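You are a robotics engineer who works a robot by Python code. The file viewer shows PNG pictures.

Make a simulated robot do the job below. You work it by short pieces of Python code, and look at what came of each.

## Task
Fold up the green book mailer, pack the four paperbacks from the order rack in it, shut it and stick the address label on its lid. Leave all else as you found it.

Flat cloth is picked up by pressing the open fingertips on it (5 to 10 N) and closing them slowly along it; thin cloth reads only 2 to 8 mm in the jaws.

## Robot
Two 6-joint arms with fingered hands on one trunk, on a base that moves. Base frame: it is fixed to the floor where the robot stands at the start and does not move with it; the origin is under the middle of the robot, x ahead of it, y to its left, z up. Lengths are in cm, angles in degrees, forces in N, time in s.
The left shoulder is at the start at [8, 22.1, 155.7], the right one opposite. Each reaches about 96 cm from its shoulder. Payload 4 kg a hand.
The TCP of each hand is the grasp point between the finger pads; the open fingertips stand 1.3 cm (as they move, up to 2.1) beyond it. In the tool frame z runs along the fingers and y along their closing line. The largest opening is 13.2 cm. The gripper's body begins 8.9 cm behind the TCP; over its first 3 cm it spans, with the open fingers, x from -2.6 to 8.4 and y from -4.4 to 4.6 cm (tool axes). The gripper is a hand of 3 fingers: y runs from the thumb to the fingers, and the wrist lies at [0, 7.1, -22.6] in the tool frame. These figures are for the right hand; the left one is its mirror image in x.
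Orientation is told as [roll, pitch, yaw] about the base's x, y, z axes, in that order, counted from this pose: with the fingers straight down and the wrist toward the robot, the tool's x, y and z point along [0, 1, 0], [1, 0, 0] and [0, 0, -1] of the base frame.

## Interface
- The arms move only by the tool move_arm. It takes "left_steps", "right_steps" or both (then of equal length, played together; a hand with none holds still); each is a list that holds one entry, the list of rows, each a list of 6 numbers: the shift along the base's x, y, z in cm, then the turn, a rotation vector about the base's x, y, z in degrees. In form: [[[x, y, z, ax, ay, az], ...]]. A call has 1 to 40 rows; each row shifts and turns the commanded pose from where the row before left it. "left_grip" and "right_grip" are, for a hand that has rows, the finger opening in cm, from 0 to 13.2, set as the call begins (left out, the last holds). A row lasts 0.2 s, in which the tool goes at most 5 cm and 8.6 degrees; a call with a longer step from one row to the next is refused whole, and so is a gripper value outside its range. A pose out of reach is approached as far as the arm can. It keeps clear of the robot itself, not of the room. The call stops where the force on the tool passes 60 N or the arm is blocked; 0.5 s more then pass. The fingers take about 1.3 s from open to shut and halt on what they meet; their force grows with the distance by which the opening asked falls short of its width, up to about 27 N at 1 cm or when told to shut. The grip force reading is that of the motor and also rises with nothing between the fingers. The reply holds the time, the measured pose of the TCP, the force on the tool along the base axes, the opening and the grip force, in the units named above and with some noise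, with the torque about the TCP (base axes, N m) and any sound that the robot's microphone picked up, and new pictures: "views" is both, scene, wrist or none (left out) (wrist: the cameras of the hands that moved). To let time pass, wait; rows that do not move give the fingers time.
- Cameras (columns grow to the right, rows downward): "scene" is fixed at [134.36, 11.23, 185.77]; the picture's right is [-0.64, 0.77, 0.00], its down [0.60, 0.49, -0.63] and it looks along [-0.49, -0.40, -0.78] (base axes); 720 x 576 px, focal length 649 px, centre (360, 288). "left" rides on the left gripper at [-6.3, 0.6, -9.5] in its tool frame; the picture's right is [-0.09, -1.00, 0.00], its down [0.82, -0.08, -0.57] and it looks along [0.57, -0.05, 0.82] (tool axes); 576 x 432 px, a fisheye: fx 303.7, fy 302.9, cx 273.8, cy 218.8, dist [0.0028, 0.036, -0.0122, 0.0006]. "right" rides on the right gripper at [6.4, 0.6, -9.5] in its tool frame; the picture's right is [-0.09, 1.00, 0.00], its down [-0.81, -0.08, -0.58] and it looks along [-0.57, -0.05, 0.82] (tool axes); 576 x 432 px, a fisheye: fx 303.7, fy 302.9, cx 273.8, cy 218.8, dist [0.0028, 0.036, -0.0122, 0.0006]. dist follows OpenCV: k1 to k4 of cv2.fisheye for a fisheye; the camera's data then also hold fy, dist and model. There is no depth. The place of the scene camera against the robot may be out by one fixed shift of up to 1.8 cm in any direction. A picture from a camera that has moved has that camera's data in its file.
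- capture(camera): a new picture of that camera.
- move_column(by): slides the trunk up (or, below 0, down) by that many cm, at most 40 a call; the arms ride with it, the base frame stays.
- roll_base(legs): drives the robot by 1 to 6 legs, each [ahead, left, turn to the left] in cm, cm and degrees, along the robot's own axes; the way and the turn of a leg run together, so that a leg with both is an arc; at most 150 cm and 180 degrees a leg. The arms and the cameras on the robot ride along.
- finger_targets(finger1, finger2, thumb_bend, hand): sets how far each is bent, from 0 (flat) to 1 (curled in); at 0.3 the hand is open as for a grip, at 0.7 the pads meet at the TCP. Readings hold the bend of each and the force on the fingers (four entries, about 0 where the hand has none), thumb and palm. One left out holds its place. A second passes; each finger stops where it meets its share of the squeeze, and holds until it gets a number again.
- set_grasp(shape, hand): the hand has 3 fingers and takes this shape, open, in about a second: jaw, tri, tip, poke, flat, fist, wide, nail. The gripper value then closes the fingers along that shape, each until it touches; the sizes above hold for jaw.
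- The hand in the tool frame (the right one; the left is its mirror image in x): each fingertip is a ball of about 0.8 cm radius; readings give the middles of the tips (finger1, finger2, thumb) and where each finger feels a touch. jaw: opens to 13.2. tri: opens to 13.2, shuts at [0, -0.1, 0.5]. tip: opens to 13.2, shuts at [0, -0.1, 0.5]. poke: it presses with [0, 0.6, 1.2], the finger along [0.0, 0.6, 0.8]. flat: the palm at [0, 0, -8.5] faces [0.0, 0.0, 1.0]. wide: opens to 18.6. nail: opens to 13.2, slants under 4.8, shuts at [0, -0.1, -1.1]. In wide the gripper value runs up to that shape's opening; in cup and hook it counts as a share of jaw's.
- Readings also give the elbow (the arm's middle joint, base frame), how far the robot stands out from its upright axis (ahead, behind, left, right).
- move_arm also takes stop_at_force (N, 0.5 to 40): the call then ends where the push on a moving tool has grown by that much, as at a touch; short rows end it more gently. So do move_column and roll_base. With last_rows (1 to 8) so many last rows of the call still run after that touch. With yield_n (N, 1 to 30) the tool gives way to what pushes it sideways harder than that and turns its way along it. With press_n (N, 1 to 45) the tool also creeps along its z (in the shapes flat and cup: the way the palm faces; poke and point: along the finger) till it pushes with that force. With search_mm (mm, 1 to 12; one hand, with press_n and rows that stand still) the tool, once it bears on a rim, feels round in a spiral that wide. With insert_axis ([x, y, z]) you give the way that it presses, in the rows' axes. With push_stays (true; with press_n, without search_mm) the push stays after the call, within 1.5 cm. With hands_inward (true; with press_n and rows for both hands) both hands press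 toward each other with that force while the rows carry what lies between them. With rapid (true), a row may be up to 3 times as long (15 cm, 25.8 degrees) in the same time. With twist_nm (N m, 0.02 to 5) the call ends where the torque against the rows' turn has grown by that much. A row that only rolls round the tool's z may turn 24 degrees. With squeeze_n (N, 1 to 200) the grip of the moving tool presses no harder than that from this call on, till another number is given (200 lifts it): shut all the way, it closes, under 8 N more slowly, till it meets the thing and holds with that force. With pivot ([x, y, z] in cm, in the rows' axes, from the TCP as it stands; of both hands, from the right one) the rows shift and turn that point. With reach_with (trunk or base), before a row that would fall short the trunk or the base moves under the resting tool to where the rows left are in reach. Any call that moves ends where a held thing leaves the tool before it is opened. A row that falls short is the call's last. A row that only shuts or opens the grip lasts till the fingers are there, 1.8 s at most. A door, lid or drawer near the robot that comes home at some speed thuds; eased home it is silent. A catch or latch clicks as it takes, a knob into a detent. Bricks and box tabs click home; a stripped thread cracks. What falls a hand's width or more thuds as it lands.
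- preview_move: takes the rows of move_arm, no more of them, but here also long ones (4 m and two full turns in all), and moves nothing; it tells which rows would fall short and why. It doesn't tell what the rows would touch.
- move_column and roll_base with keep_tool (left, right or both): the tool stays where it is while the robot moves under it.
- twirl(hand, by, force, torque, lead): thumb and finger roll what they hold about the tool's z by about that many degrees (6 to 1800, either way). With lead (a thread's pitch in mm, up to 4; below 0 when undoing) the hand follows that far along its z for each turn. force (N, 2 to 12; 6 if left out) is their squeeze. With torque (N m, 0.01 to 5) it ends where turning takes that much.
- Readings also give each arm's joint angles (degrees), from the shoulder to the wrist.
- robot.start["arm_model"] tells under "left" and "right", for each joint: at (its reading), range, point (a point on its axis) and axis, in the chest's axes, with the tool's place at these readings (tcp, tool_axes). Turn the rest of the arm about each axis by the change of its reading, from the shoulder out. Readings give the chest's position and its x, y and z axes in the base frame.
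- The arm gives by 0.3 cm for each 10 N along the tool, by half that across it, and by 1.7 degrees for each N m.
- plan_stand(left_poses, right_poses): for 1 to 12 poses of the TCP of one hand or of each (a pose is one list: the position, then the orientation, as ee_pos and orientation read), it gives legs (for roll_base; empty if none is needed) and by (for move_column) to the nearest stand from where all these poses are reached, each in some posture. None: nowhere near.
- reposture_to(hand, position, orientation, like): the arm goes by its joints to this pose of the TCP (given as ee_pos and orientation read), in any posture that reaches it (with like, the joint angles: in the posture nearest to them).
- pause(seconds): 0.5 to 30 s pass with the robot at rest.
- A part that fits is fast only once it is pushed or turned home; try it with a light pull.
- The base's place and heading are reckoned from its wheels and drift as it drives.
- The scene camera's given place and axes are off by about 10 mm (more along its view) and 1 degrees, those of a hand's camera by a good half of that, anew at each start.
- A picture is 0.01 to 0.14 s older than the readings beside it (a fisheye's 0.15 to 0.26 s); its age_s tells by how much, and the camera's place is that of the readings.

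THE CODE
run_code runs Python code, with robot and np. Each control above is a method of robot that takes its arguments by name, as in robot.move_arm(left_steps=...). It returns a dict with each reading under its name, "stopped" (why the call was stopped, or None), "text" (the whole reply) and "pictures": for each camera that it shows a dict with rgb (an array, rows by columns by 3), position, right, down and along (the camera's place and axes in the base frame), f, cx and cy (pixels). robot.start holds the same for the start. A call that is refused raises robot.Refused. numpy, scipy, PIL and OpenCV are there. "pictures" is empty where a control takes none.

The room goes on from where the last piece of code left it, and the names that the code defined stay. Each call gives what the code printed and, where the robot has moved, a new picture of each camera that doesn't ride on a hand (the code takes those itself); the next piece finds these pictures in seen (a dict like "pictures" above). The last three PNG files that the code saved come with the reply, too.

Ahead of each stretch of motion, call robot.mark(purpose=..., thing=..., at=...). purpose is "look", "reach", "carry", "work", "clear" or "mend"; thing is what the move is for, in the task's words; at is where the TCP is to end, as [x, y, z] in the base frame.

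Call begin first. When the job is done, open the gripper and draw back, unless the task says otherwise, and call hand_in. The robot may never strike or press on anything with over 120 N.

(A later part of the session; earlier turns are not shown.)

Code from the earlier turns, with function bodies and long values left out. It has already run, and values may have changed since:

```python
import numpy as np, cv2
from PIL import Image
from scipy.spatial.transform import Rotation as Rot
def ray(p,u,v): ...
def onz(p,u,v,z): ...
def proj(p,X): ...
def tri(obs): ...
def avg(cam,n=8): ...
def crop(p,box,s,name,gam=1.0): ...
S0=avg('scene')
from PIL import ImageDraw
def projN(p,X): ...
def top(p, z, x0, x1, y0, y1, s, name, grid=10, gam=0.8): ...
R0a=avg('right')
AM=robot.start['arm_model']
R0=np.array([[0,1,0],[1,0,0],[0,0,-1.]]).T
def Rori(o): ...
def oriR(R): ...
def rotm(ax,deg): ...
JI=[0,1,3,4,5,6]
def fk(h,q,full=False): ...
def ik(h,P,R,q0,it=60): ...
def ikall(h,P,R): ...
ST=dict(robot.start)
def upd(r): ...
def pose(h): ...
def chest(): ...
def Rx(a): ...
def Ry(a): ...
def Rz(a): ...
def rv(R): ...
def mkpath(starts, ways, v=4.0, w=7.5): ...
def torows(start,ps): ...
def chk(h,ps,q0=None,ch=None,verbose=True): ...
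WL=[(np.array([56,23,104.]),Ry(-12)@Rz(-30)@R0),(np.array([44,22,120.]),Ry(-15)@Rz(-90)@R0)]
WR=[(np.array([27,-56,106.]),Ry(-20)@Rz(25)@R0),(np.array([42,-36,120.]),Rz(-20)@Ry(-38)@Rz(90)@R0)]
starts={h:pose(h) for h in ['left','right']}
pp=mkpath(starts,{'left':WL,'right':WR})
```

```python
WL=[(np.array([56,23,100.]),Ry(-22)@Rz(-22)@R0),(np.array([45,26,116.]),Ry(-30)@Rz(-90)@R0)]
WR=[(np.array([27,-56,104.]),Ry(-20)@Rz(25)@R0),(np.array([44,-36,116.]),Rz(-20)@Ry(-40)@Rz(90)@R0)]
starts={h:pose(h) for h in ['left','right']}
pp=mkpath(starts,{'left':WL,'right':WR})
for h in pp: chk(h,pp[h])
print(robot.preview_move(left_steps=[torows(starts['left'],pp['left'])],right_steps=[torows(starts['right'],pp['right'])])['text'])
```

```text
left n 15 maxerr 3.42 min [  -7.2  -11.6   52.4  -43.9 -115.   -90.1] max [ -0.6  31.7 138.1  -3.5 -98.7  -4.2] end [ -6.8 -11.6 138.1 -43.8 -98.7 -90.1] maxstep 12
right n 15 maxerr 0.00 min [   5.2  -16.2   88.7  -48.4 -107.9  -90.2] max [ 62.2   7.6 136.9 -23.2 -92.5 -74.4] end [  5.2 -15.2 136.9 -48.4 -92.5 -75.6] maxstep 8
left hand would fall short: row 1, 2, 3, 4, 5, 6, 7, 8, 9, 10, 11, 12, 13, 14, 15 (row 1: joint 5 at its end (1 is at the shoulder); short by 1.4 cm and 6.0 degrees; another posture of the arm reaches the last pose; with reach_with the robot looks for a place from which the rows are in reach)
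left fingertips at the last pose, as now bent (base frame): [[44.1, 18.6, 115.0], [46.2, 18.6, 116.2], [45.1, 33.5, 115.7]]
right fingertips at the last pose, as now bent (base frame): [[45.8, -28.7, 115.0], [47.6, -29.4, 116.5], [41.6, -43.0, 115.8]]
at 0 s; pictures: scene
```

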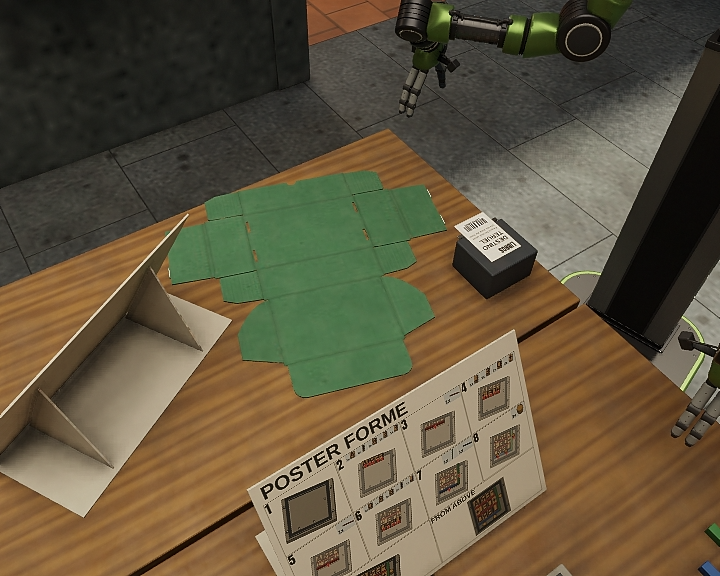

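```python
WL=[(np.array([58,22.5,95.5]),Ry(-22)@Rz(-6)@R0),(np.array([53,24,104.]),Ry(-36)@Rz(-45)@R0),(np.array([45,26,116.]),Ry(-30)@Rz(-90)@R0)]
WR=[(np.array([22,-61,98.]),Ry(-9)@Rz(8)@R0),(np.array([29,-53,107.]),Ry(-26)@Rz(35)@R0),(np.array([44,-36,116.]),Rz(-20)@Ry(-40)@Rz(90)@R0)]
starts={h:pose(h) for h in ['left','right']}
pp=mkpath(starts,{'left':WL,'right':WR})
for h in pp: print(chk(h,pp[h])[0][:,5])
t=robot.preview_move(left_steps=[torows(starts['left'],pp['left'])],right_steps=[torows(starts['right'],pp['right'])])['text'];print(t)
```

```text
left n 17 maxerr 1.21 min [  -6.8  -11.6   51.   -43.8 -115.   -90.1] max [ -0.2  31.8 138.1  -1.3 -98.7  -1.5] end [ -6.8 -11.6 138.1 -43.8 -98.7 -90.1] maxstep 11
[-115.  -115.  -114.6 -111.5 -112.  -111.7 -110.7 -109.  -106.6 -103.6 -104.  -103.9 -103.5 -102.7 -101.5 -100.2  -98.7]
right n 17 maxerr 0.00 min [   5.2  -16.8   84.3  -48.4 -107.9  -94.4] max [ 65.3   9.6 137.4 -18.4 -92.5 -72.3] end [  5.2 -15.2 136.9 -48.4 -92.5 -75.6] maxstep 8
[-107.9 -107.6 -107.1 -106.7 -106.1 -105.2 -104.3 -103.3 -102.1 -100.9  -98.6  -96.4  -94.6  -93.4  -92.8  -92.6  -92.5]
left hand would fall short: row 1, 2, 3, 4, 5, 6, 7, 8, 9, 10, 11, 12, 13, 14, 15, 16, 17 (row 1: joint 5 at its end (1 is at the shoulder); short by 0.6 cm and 5.0 degrees; another posture of the arm reaches the last pose; with reach_with the robot looks for a place from which the rows are in reach)
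left fingertips at the last pose, as now bent (base frame): [[44.1, 18.7, 115.0], [46.2, 18.7, 116.2], [45.1, 33.6, 115.7]]
right fingertips at the last pose, as now bent (base frame): [[45.8, -28.8, 115.0], [47.5, -29.4, 116.6], [41.6, -43.1, 115.9]]
at 0 s; pictures: scene
```

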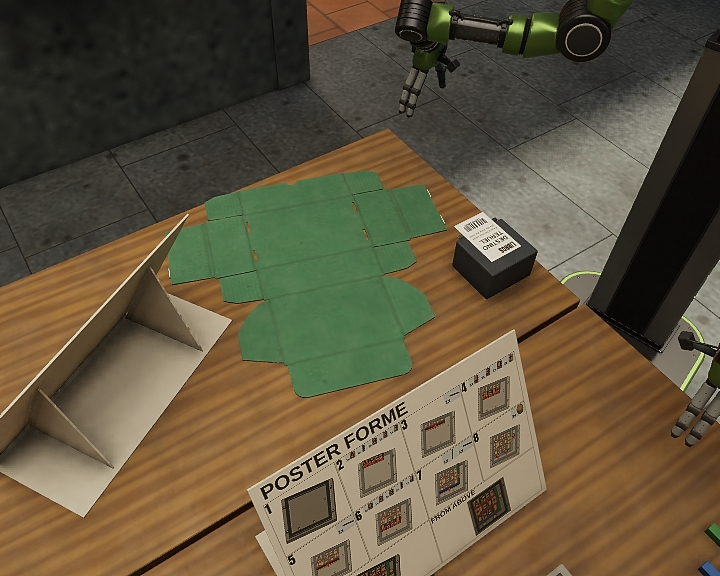

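```python
WL=[(np.array([63.5,22.3,94.6]),Ry(-14)@Rz(-3)@R0),(np.array([58,24,103.]),Ry(-36)@Rz(-45)@R0),(np.array([45,26,116.]),Ry(-30)@Rz(-90)@R0)]
WR=[(np.array([22,-61,97.]),Ry(-6)@Rz(6)@R0),(np.array([29,-53,107.]),Ry(-26)@Rz(35)@R0),(np.array([44,-36,116.]),Rz(-20)@Ry(-40)@Rz(90)@R0)]
starts={h:pose(h) for h in ['left','right']}
pp=mkpath(starts,{'left':WL,'right':WR})
for h in pp: print(chk(h,pp[h])[0][:,5])
t=robot.preview_move(left_steps=[torows(starts['left'],pp['left'])],right_steps=[torows(starts['right'],pp['right'])])['text'];print(t)
```

```text
left n 16 maxerr 0.01 min [  -6.8  -11.6   43.7  -43.8 -112.6  -90.1] max [ -0.1  35.9 138.1  -1.1 -98.7  -1.5] end [ -6.8 -11.6 138.1 -43.8 -98.7 -90.1] maxstep 10
[-112.6 -108.8 -110.9 -111.5 -111.1 -109.7 -107.5 -104.6 -101.  -102.  -102.4 -102.3 -101.9 -101.1 -100.   -98.7]
right n 16 maxerr 0.00 min [   5.2  -16.8   86.3  -48.4 -108.   -94.4] max [ 63.9   8.8 137.4 -18.4 -92.5 -73.6] end [  5.2 -15.2 136.9 -48.4 -92.5 -75.6] maxstep 8
[-108.  -107.7 -107.  -106.2 -105.3 -104.3 -103.2 -102.1 -100.9  -98.6  -96.4  -94.6  -93.4  -92.8  -92.6  -92.5]
every row is in reach
left fingertips at the last pose, as now bent (base frame): [[44.1, 18.6, 115.0], [46.1, 18.6, 116.2], [45.0, 33.5, 115.7]]
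right fingertips at the last pose, as now bent (base frame): [[45.8, -28.7, 115.0], [47.5, -29.4, 116.6], [41.5, -43.0, 115.8]]
at 0 s; pictures: scene
```

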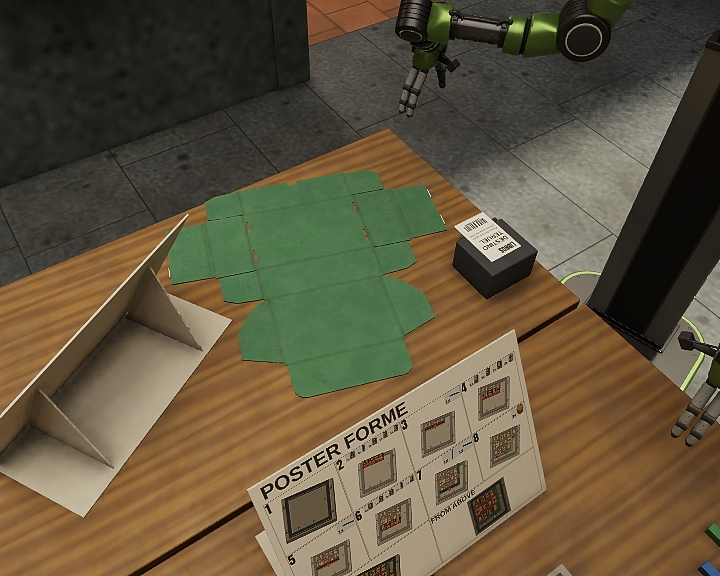

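```python
def brief(r,hands=('left','right')):
    print('t',r.get('clock'),'stopped',r.get('stopped'))
    for h in hands:
        if h+'_ee_pos' in r:
            print(' ',h,'pos',r[h+'_ee_pos'],'ori',r[h+'_orientation'],'F',r[h+'_contact_force'],'T',r[h+'_wrist_torque'],'w',r[h+'_width'],'gf',r[h+'_finger_force'],'ff',r.get(h+'_finger forces'))
    for k in r:
        if 'sound' in k or 'touch' in k or 'heard' in k: print(' ',k,r[k])
robot.mark(purpose='reach',thing='green book mailer (hands up for the drive to its front)',at=[44,-36,116])
r=upd(robot.move_arm(left_steps=[torows(starts['left'],pp['left'])],right_steps=[torows(starts['right'],pp['right'])]))
print(r['text'])
def show(p,name,s=2.2,gam=0.75,flip=True):
    im=Image.fromarray((255*(p['rgb']/255.)**gam).astype(np.uint8))
    if flip: im=im.rotate(180)
    im.resize((int(im.width*s),int(im.height*s)),Image.BICUBIC).save(name)
R1=avg('right',4);L1=avg('left',4)
show(R1,'r.png');show(L1,'l.png')
```

```text
clock: 4.5
left_ee_pos: [44.97, 26.02, 115.88]
left_orientation: [29.7, 0.0, -89.6]
left_contact_force: [-0.1, 0.2, -0.2]
left_wrist_torque: [0.01, -0.01, 0.0]
left_width: 13.18
left_finger_force: 0.1
left_shape: jaw
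left_bend: [0.3, 0.3, 0.3]
left_finger forces: [0.0, 0.0, 0.1, 0.1, 0.1, 0.1]
left_fingertips: [[-1.13, 7.41, 0.49], [1.2, 7.39, 0.58], [-0.04, -7.48, 0.29]]
left_joint angles: [-7.1, -11.6, 0.0, 138.3, -44.1, -99.3, -89.9]
left_elbow: [4.41, 22.47, 118.33]
right_ee_pos: [43.77, -35.87, 116.23]
right_orientation: [-40.0, 0.0, 70.3]
right_contact_force: [-0.6, 0.0, -0.9]
right_wrist_torque: [0.03, 0.0, 0.0]
right_width: 13.19
right_finger_force: 0.0
right_shape: jaw
right_bend: [0.3, 0.3, 0.3]
right_finger forces: [0.1, 0.0, 0.0, 0.0, 0.0, 0.0]
right_fingertips: [[1.23, 7.36, 0.5], [-1.19, 7.42, 0.54], [0.03, -7.49, 0.37]]
right_joint angles: [5.3, -15.7, 0.0, 137.8, -48.3, -92.4, -76.1]
right_elbow: [1.55, -21.52, 118.67]
left joints allow a turn about the tool's z of: [70.0, -20.0]
right joints allow a turn about the tool's z of: [30.0, -70.0]
trunk travel left (down, up): [-81.0, 3.0]
robot x, y, heading: [0.27, 0.01, -0.0]
stands out: [48.7, 29.0, 34.7, 44.5]
chest position: [0.23, -0.02, 155.67]
chest axes: [[1.0, 0.0, -0.0011], [0.0, 1.0, 0.0001], [0.0011, -0.0001, 1.0]]
at 5 s; pictures: scene, r.png, l.png
```

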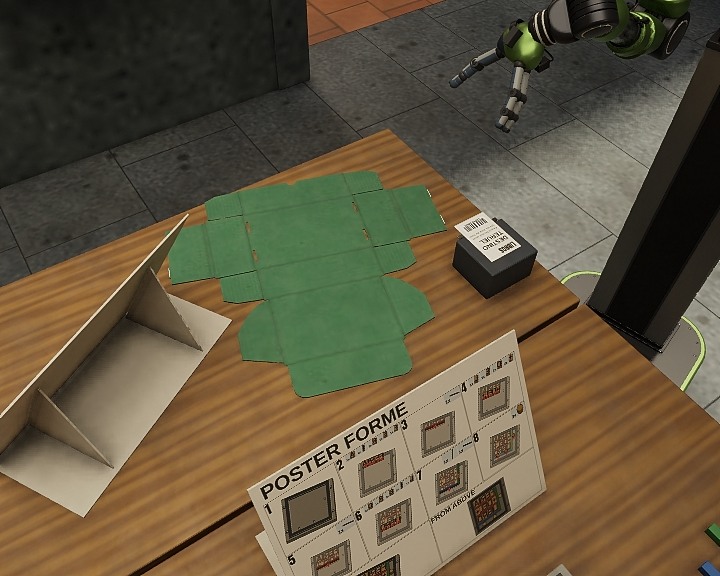

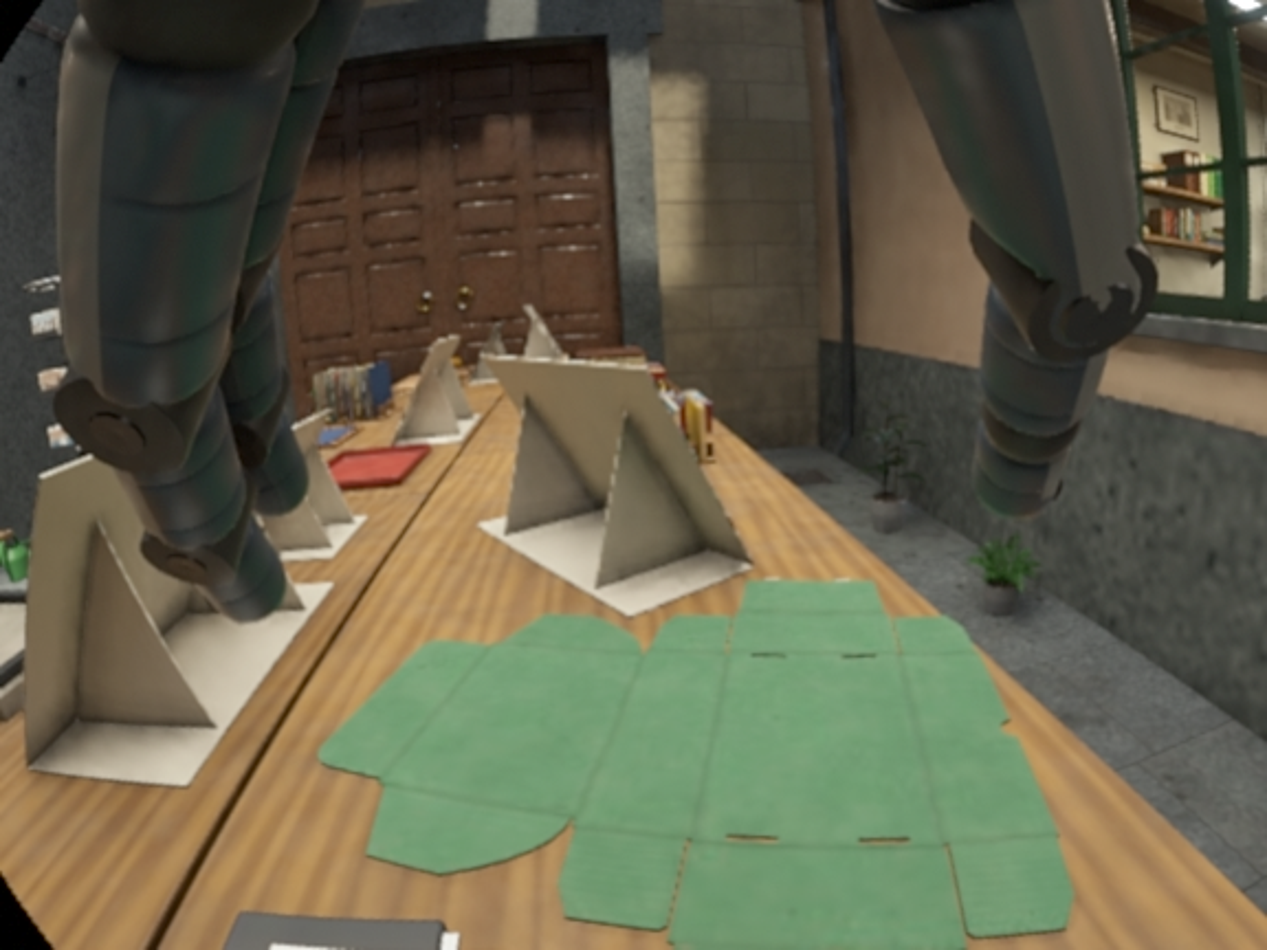

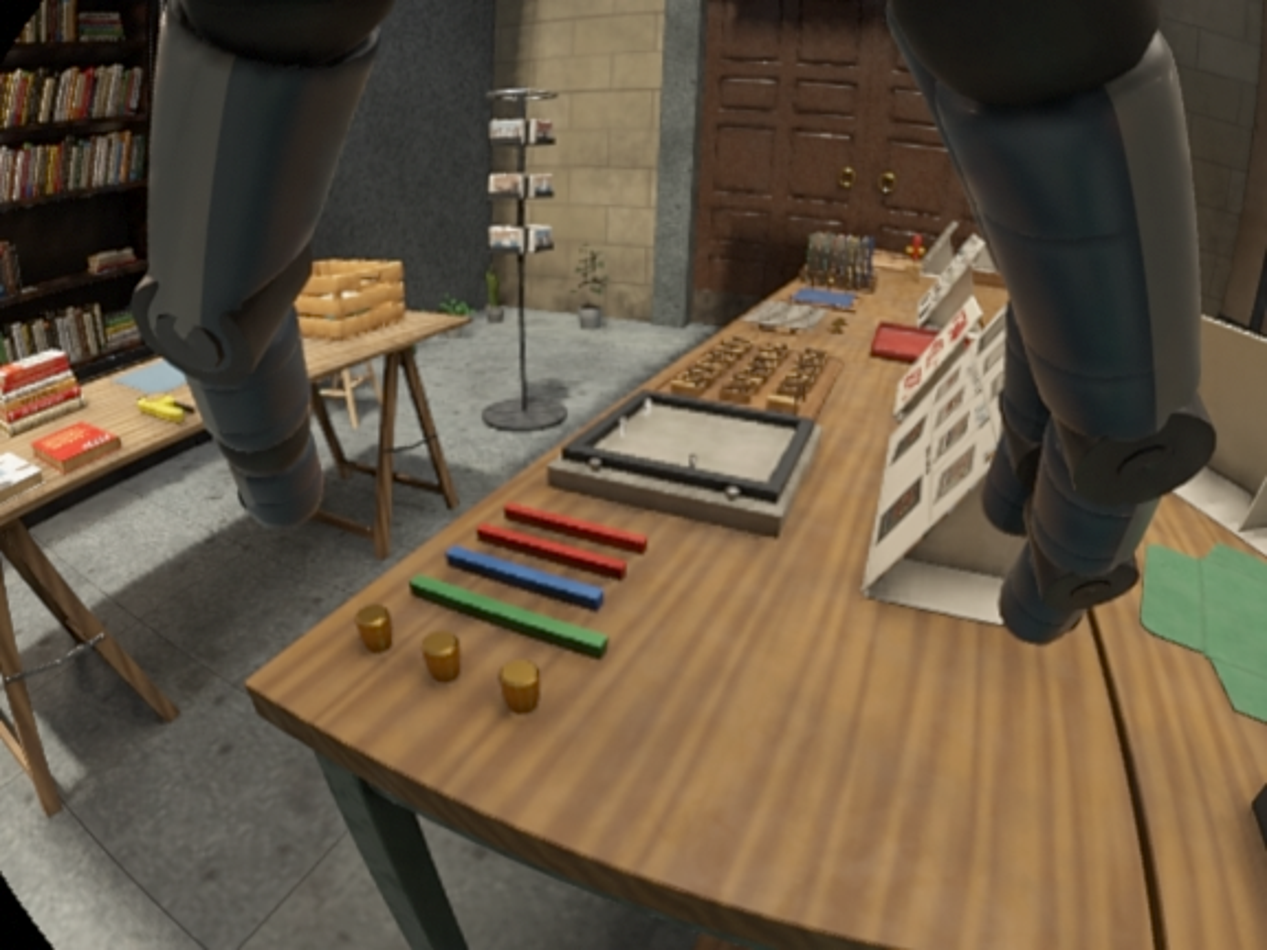

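```python
R1=avg('right',10)
def fl(p,u,v,s=2.2): return ((576-u/s)-0.5,(432-v/s)-0.5)   # flipped, scaled picture -> pixel
def sc(u,v,box=(150,150),s=4.5): return (box[0]+u/s-0.5,box[1]+v/s-0.5)
pairs={'slotLF':((884,840),(922,257)),'slotLB':((752,838),(971,380)),'slotRF':((859,656),(442,348)),'slotRB':((768,655),(474,477)),
'wingL':((368,855),(1283,753)),'wingR':((545,615),(416,946)),'cardcorner':((631,615),(369,767)),'notch':((1002,730),(635,157))}
for k,(a,b) in pairs.items():
    print(k,tri([(R1,*fl(R1,*a)),(S0,*sc(*b))]))
im=Image.fromarray(R1['rgb']).rotate(180).crop((200,120,380,260)).resize((1440,1120),Image.BICUBIC);im.save('c1.png')
print(onz(R1,*fl(R1,712,463),86))
```

```text
slotLF (array([ 55.7, -55.1,  86.7]), [0.5814185384100719, 0.5814185384100711])
slotLB (array([ 60.4, -48. ,  86.7]), [0.5673388716263336, 0.5673388716263531])
slotRF (array([ 75. , -68.3,  86.8]), [0.7082734708329437, 0.7082734708329929])
slotRB (array([ 79.8, -61.2,  86.9]), [0.7246791061855288, 0.7246791061855424])
wingL (array([ 68.6, -24.2,  86.8]), [0.5771584171709405, 0.5771584171709505])
wingR (array([ 98.9, -44.9,  86.8]), [0.8661613863461399, 0.8661613863461316])
cardcorner (array([ 94. , -53. ,  86.9]), [0.668364200937647, 0.6683642009376162])
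notch (array([ 59.3, -70.9,  86.4]), [0.6904540086987335, 0.6904540086987611])
[147.3 -90.2  86. ]
at 5 s; pictures: c1.png
```

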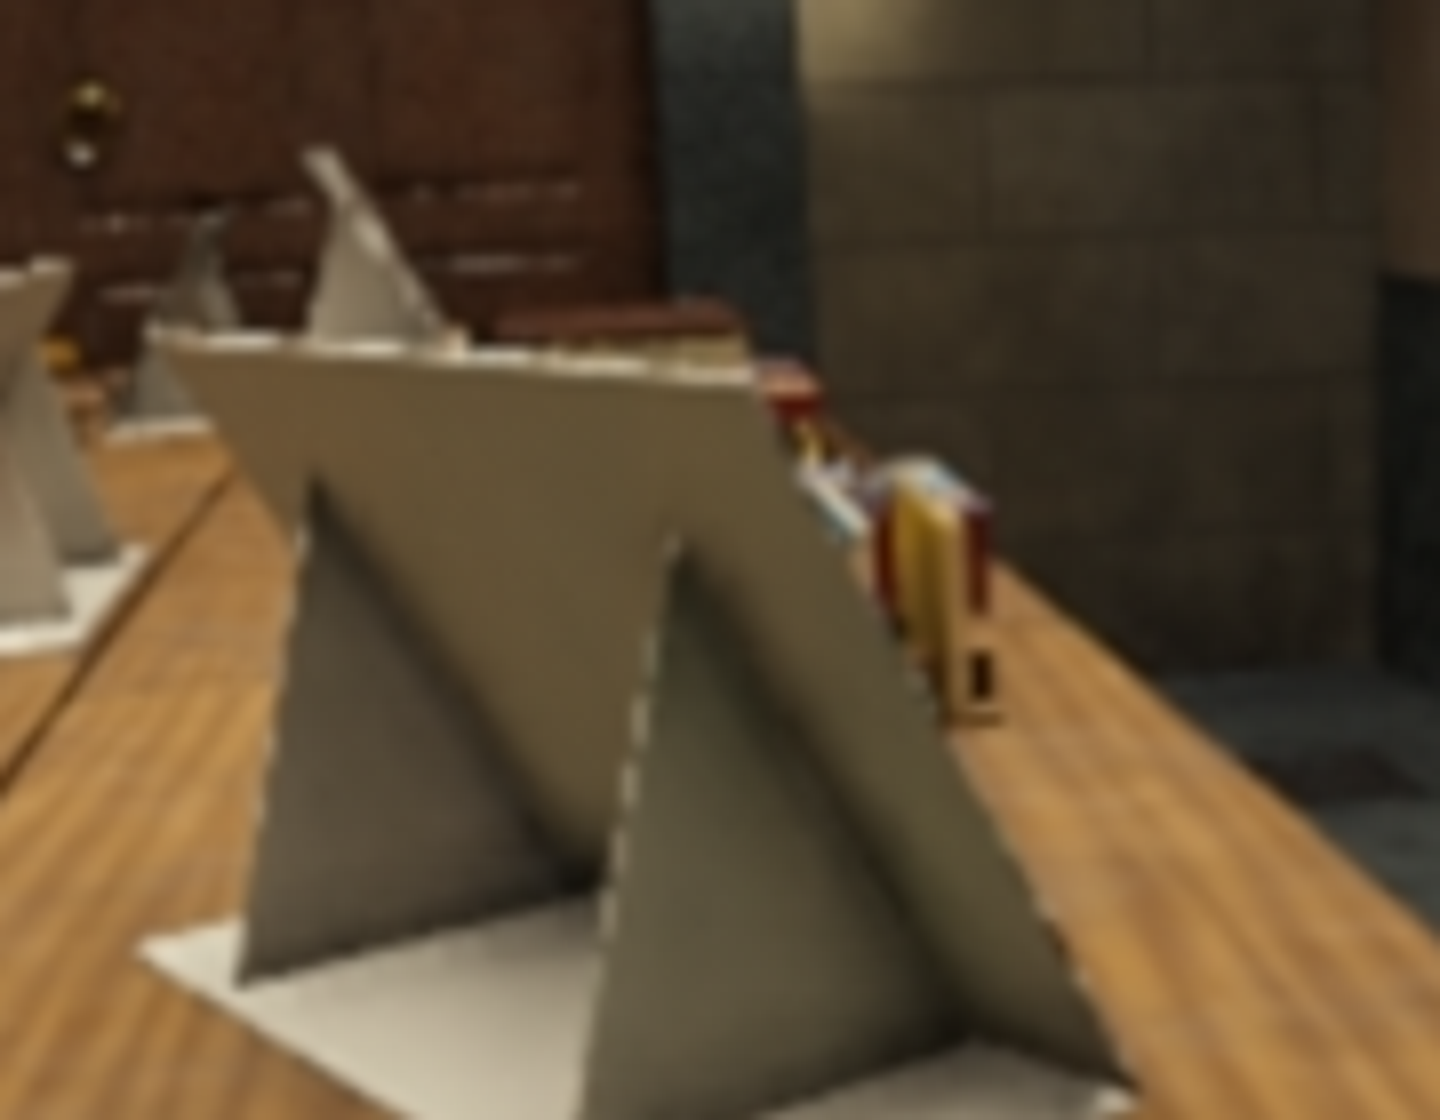

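```python
def leg(a,b):
    th=np.radians(b[2]-a[2]); d=Rz(-a[2])[:2,:2]@np.array([b[0]-a[0],b[1]-a[1]])
    if abs(th)>1e-4: d=Rz(-np.degrees(th)/2)[:2,:2]@d*(th/2)/np.sin(th/2)
    return [float(d[0]),float(d[1]),float(b[2]-a[2])]
wp=[ST['robot x, y, heading'],(-17,-58,0),(17,-114,62),(45,-112,62)]
legs=[leg(wp[i],wp[i+1]) for i in range(3)];print(legs)
robot.mark(purpose='reach',thing='green book mailer (drive to its front)',at=[97,-90,116])
r=upd(robot.roll_base(legs=legs));print(r['text'])
R2=avg('right',8);L2=avg('left',8)
show(R2,'r.png',2.5);show(L2,'l.png')
```

```text
[[-17.27, -58.01, 0.0], [0.31678728436362225, -68.82163424376053, 62.0], [14.911098943722799, -23.78358947447817, 0.0]]
clock: 13.7
left_ee_pos: [44.29, -59.48, 115.95]
left_orientation: [29.7, 0.1, -29.1]
left_contact_force: [-0.8, 0.0, 0.3]
left_wrist_torque: [-0.02, 0.01, 0.0]
left_width: 13.18
left_finger_force: 0.0
left_shape: jaw
left_bend: [0.3, 0.3, 0.3]
left_finger forces: [0.0, 0.1, 0.0, 0.1, 0.1, 0.1]
left_fingertips: [[-1.13, 7.41, 0.49], [1.2, 7.39, 0.58], [-0.04, -7.48, 0.29]]
left_joint angles: [-6.8, -11.8, 0.0, 138.5, -43.6, -98.9, -90.3]
left_elbow: [27.1, -96.69, 118.28]
right_ee_pos: [97.88, -90.46, 116.13]
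right_orientation: [-40.0, 0.1, 131.1]
right_contact_force: [0.7, 0.2, -0.2]
right_wrist_torque: [0.0, 0.0, 0.01]
right_width: 13.19
right_finger_force: 0.0
right_shape: jaw
right_bend: [0.3, 0.3, 0.3]
right_finger forces: [0.1, 0.1, 0.1, 0.0, 0.0, 0.1]
right_fingertips: [[1.23, 7.36, 0.5], [-1.19, 7.42, 0.54], [0.03, -7.49, 0.37]]
right_joint angles: [5.3, -15.7, 0.0, 137.8, -48.3, -92.4, -76.1]
right_elbow: [64.7, -120.69, 118.38]
trunk travel left (down, up): [-81.0, 3.0]
robot x, y, heading: [45.12, -111.5, 61.2]
stands out: [48.9, 29.0, 34.6, 44.7]
chest position: [45.42, -111.25, 155.73]
chest axes: [[0.4854, 0.8743, -0.002], [-0.8743, 0.4854, 0.0015], [0.0023, 0.0011, 1.0]]
cut short: leg 2
at 14 s; pictures: scene, r.png, l.png
```

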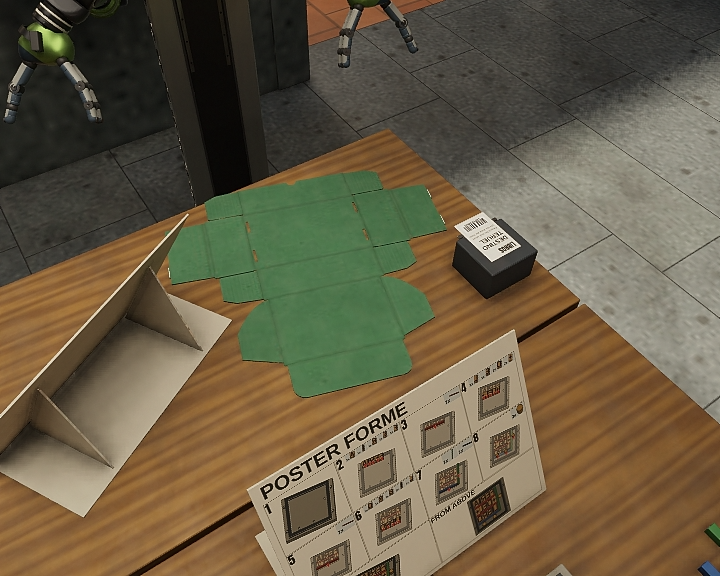

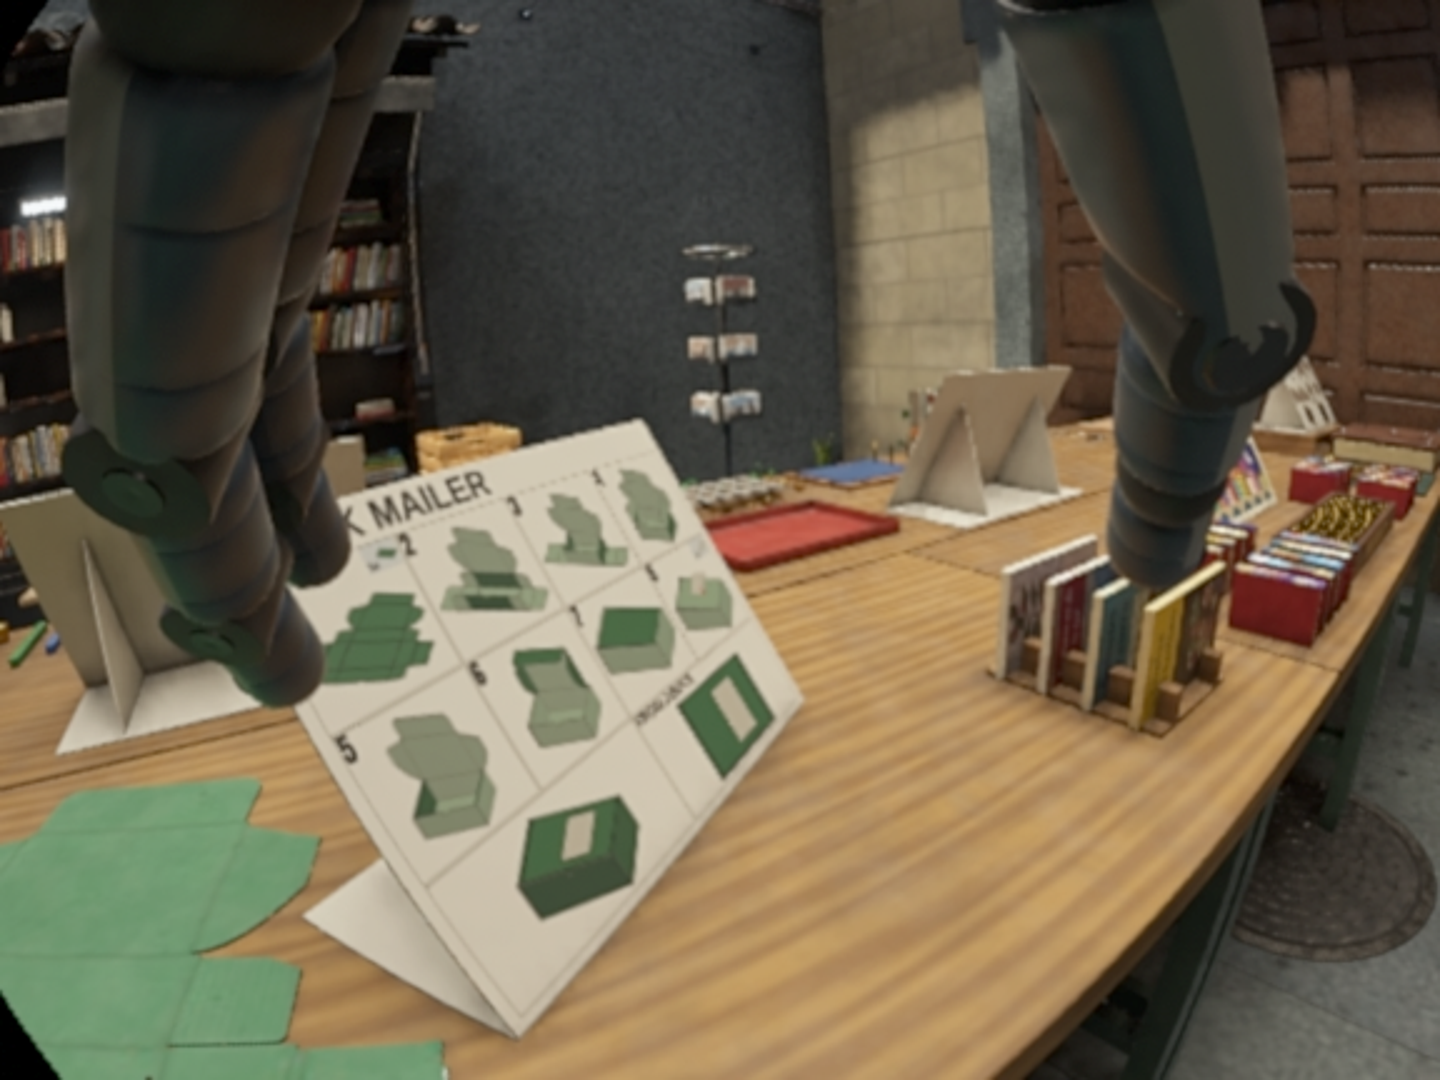

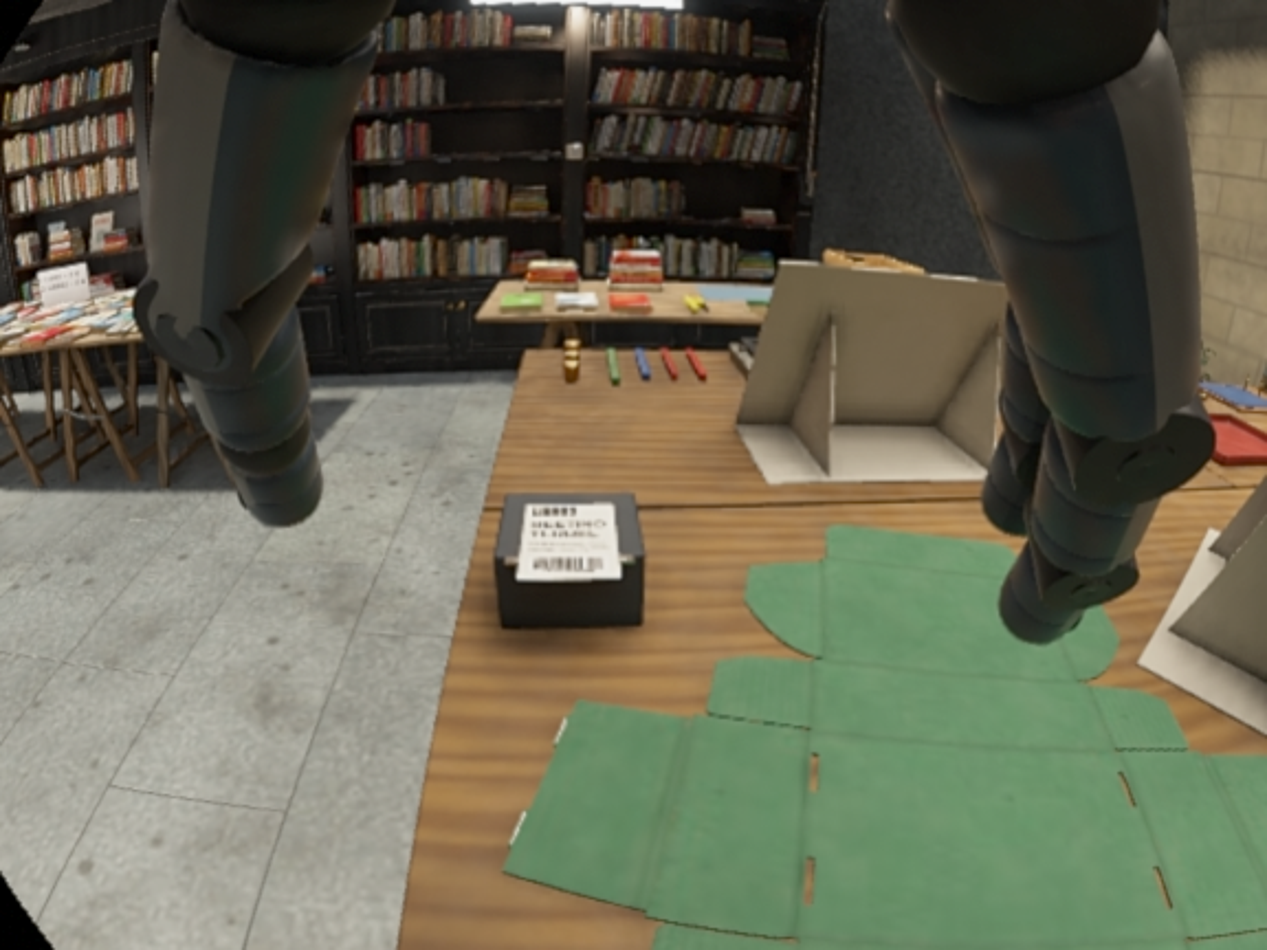

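```python
R2=avg('right',30)
def quadrect(p,corners,W,H,name,gam=0.9):
    rs=[ray(p,*c)[1] for c in corners]  # TL,TR,BR,BL
    A=np.array(rs[:3]).T;l=np.linalg.solve(A,rs[3])
    tl,tr,br=rs[0]*l[0],-rs[1]*l[1],rs[2]*l[2];bl=rs[3]
    s,t=np.meshgrid(np.linspace(0,1,W),np.linspace(0,1,H))
    D=tl+(tr-tl)*s[...,None]+(bl-tl)*t[...,None]
    u,v=projN(p,p['position']+D)
    im=cv2.remap(p['rgb'],u.astype(np.float32),v.astype(np.float32),cv2.INTER_LANCZOS4).astype(float)
    im=np.clip(im+1.0*(im-cv2.GaussianBlur(im,(0,0),6)),0,255)
    Image.fromarray((255*(im/255.)**gam).astype(np.uint8)).save(name)
quadrect(R2,[fl(R2,190,540,2.5),fl(R2,641,418,2.5),fl(R2,805,700,2.5),fl(R2,519,1037,2.5)],1400,1000,'c1.png')
im=Image.fromarray(R2['rgb']).rotate(180).crop((380,200,520,310)).resize((1400,1100),Image.BICUBIC);im.save('c2.png')
```

```text
at 14 s; pictures: c1.png, c2.png
```

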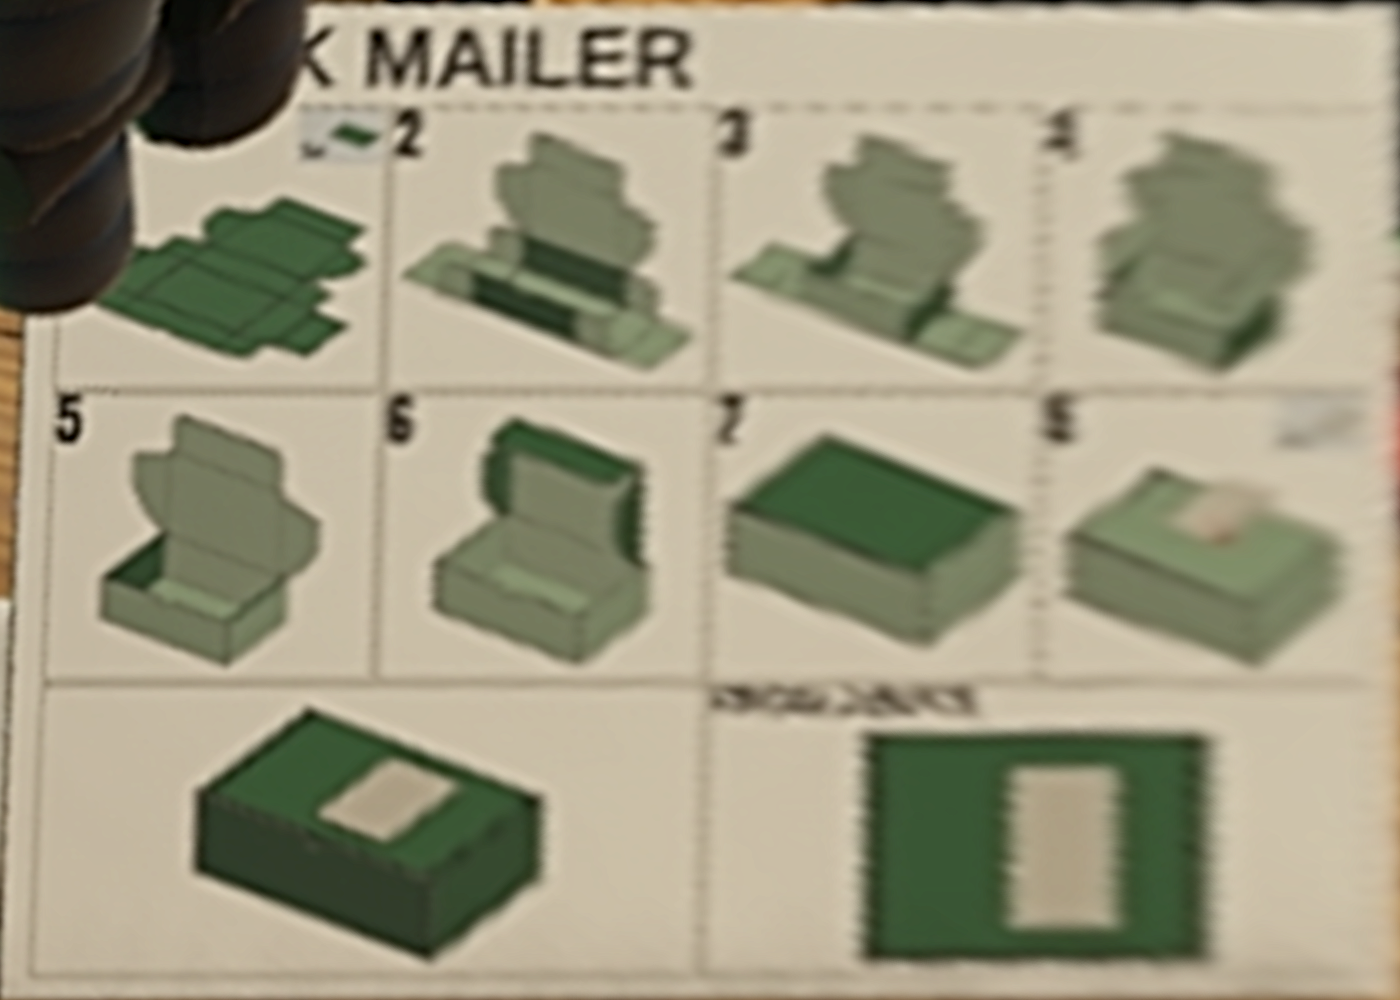

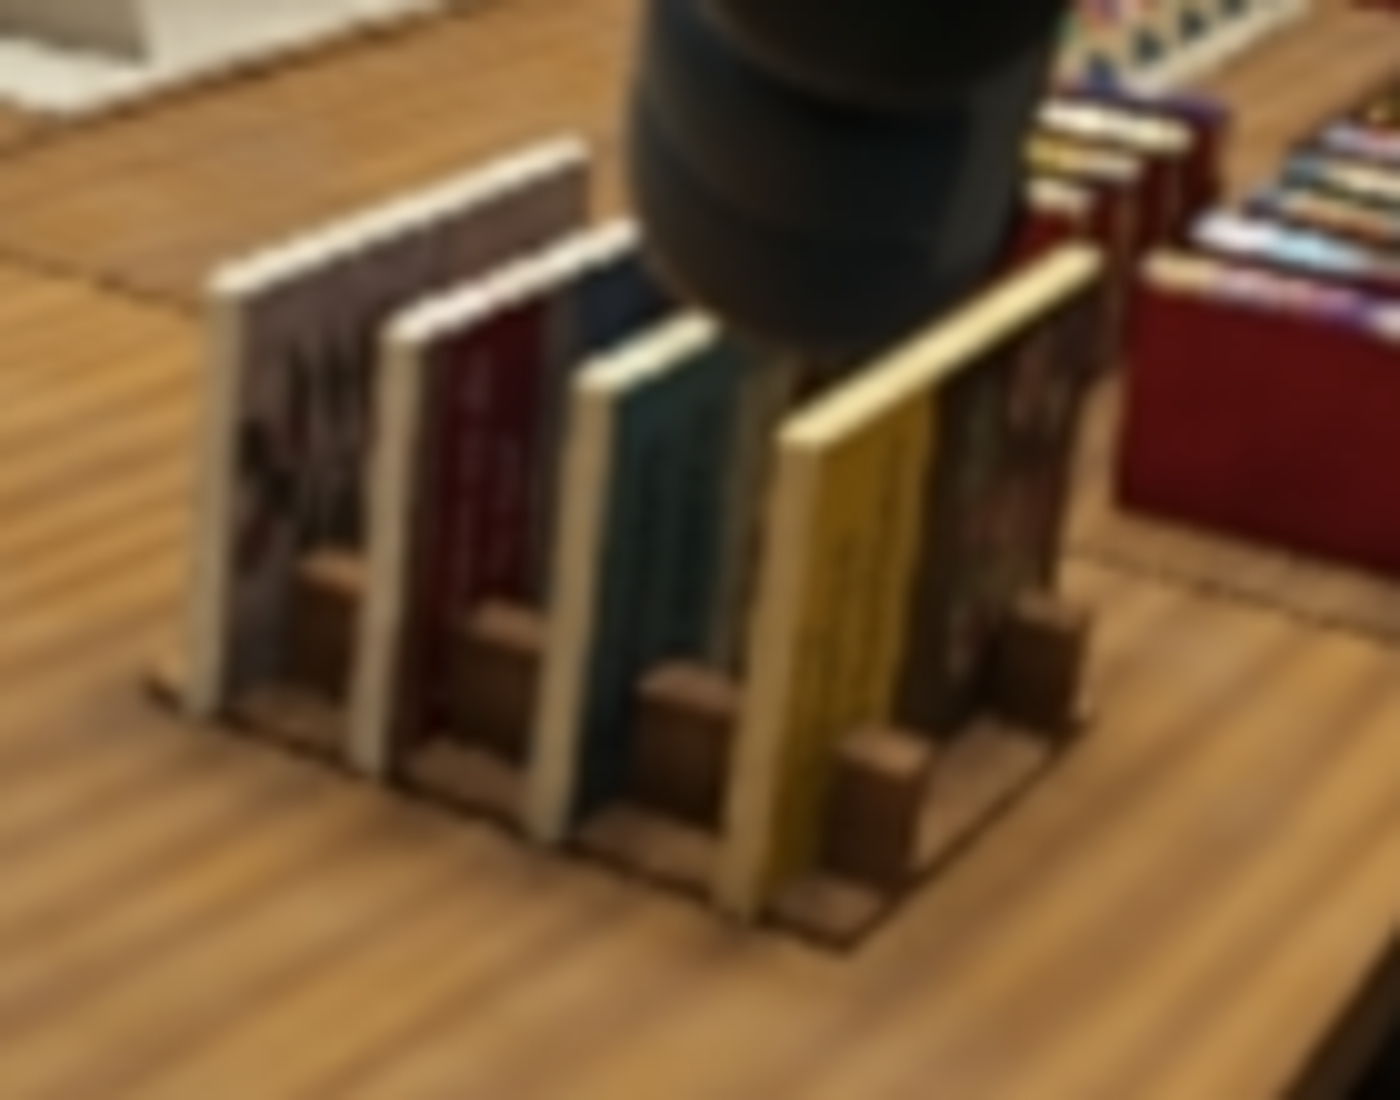

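```python
S1=avg('scene',16)
def topf(p,O,ang,z,u0,u1,v0,v1,s,name=None,grid=5,gam=0.8,enh=0):
    us=np.arange(u0,u1,1/s); vs=np.arange(v1,v0,-1/s)
    U,V=np.meshgrid(us,vs);c,sn=np.cos(np.radians(ang)),np.sin(np.radians(ang))
    X=np.stack([O[0]+c*U-sn*V,O[1]+sn*U+c*V,np.full_like(U,z)],-1)
    u,v=projN(p,X)
    im=cv2.remap(p['rgb'],u.astype(np.float32),v.astype(np.float32),cv2.INTER_CUBIC).astype(float)
    if enh: im=np.clip(im+enh*(im-cv2.GaussianBlur(im,(0,0),s*0.5)),0,255)
    im=Image.fromarray((255*(im/255.)**gam).astype(np.uint8)); d=ImageDraw.Draw(im)
    if grid:
        for x in np.arange(np.ceil(u0/grid)*grid,u1,grid):
            d.text(((x-u0)*s+2,2),f'{x:g}',fill=(255,255,0))
            for y in np.arange(np.ceil(v0/grid)*grid,v1,grid):
                a,b=(x-u0)*s,(v1-y)*s
                d.line([(a-3,b),(a+3,b)],fill=(255,0,255));d.line([(a,b-3),(a,b+3)],fill=(255,0,255))
        for y in np.arange(np.ceil(v0/grid)*grid,v1,grid): d.text((2,(v1-y)*s+2),f'{y:g}',fill=(255,255,0))
    if name: im.save(name)
    return im
topf(S1,(67.4,-59.0),-35.0,86.6,-35,35,-22,46,20,'t1.png',enh=2)
topf(L2,(67.4,-59.0),-35.0,86.6,-35,35,-22,46,20,'t2.png',enh=2)
```

```text
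at 14 s; pictures: t1.png, t2.png
```

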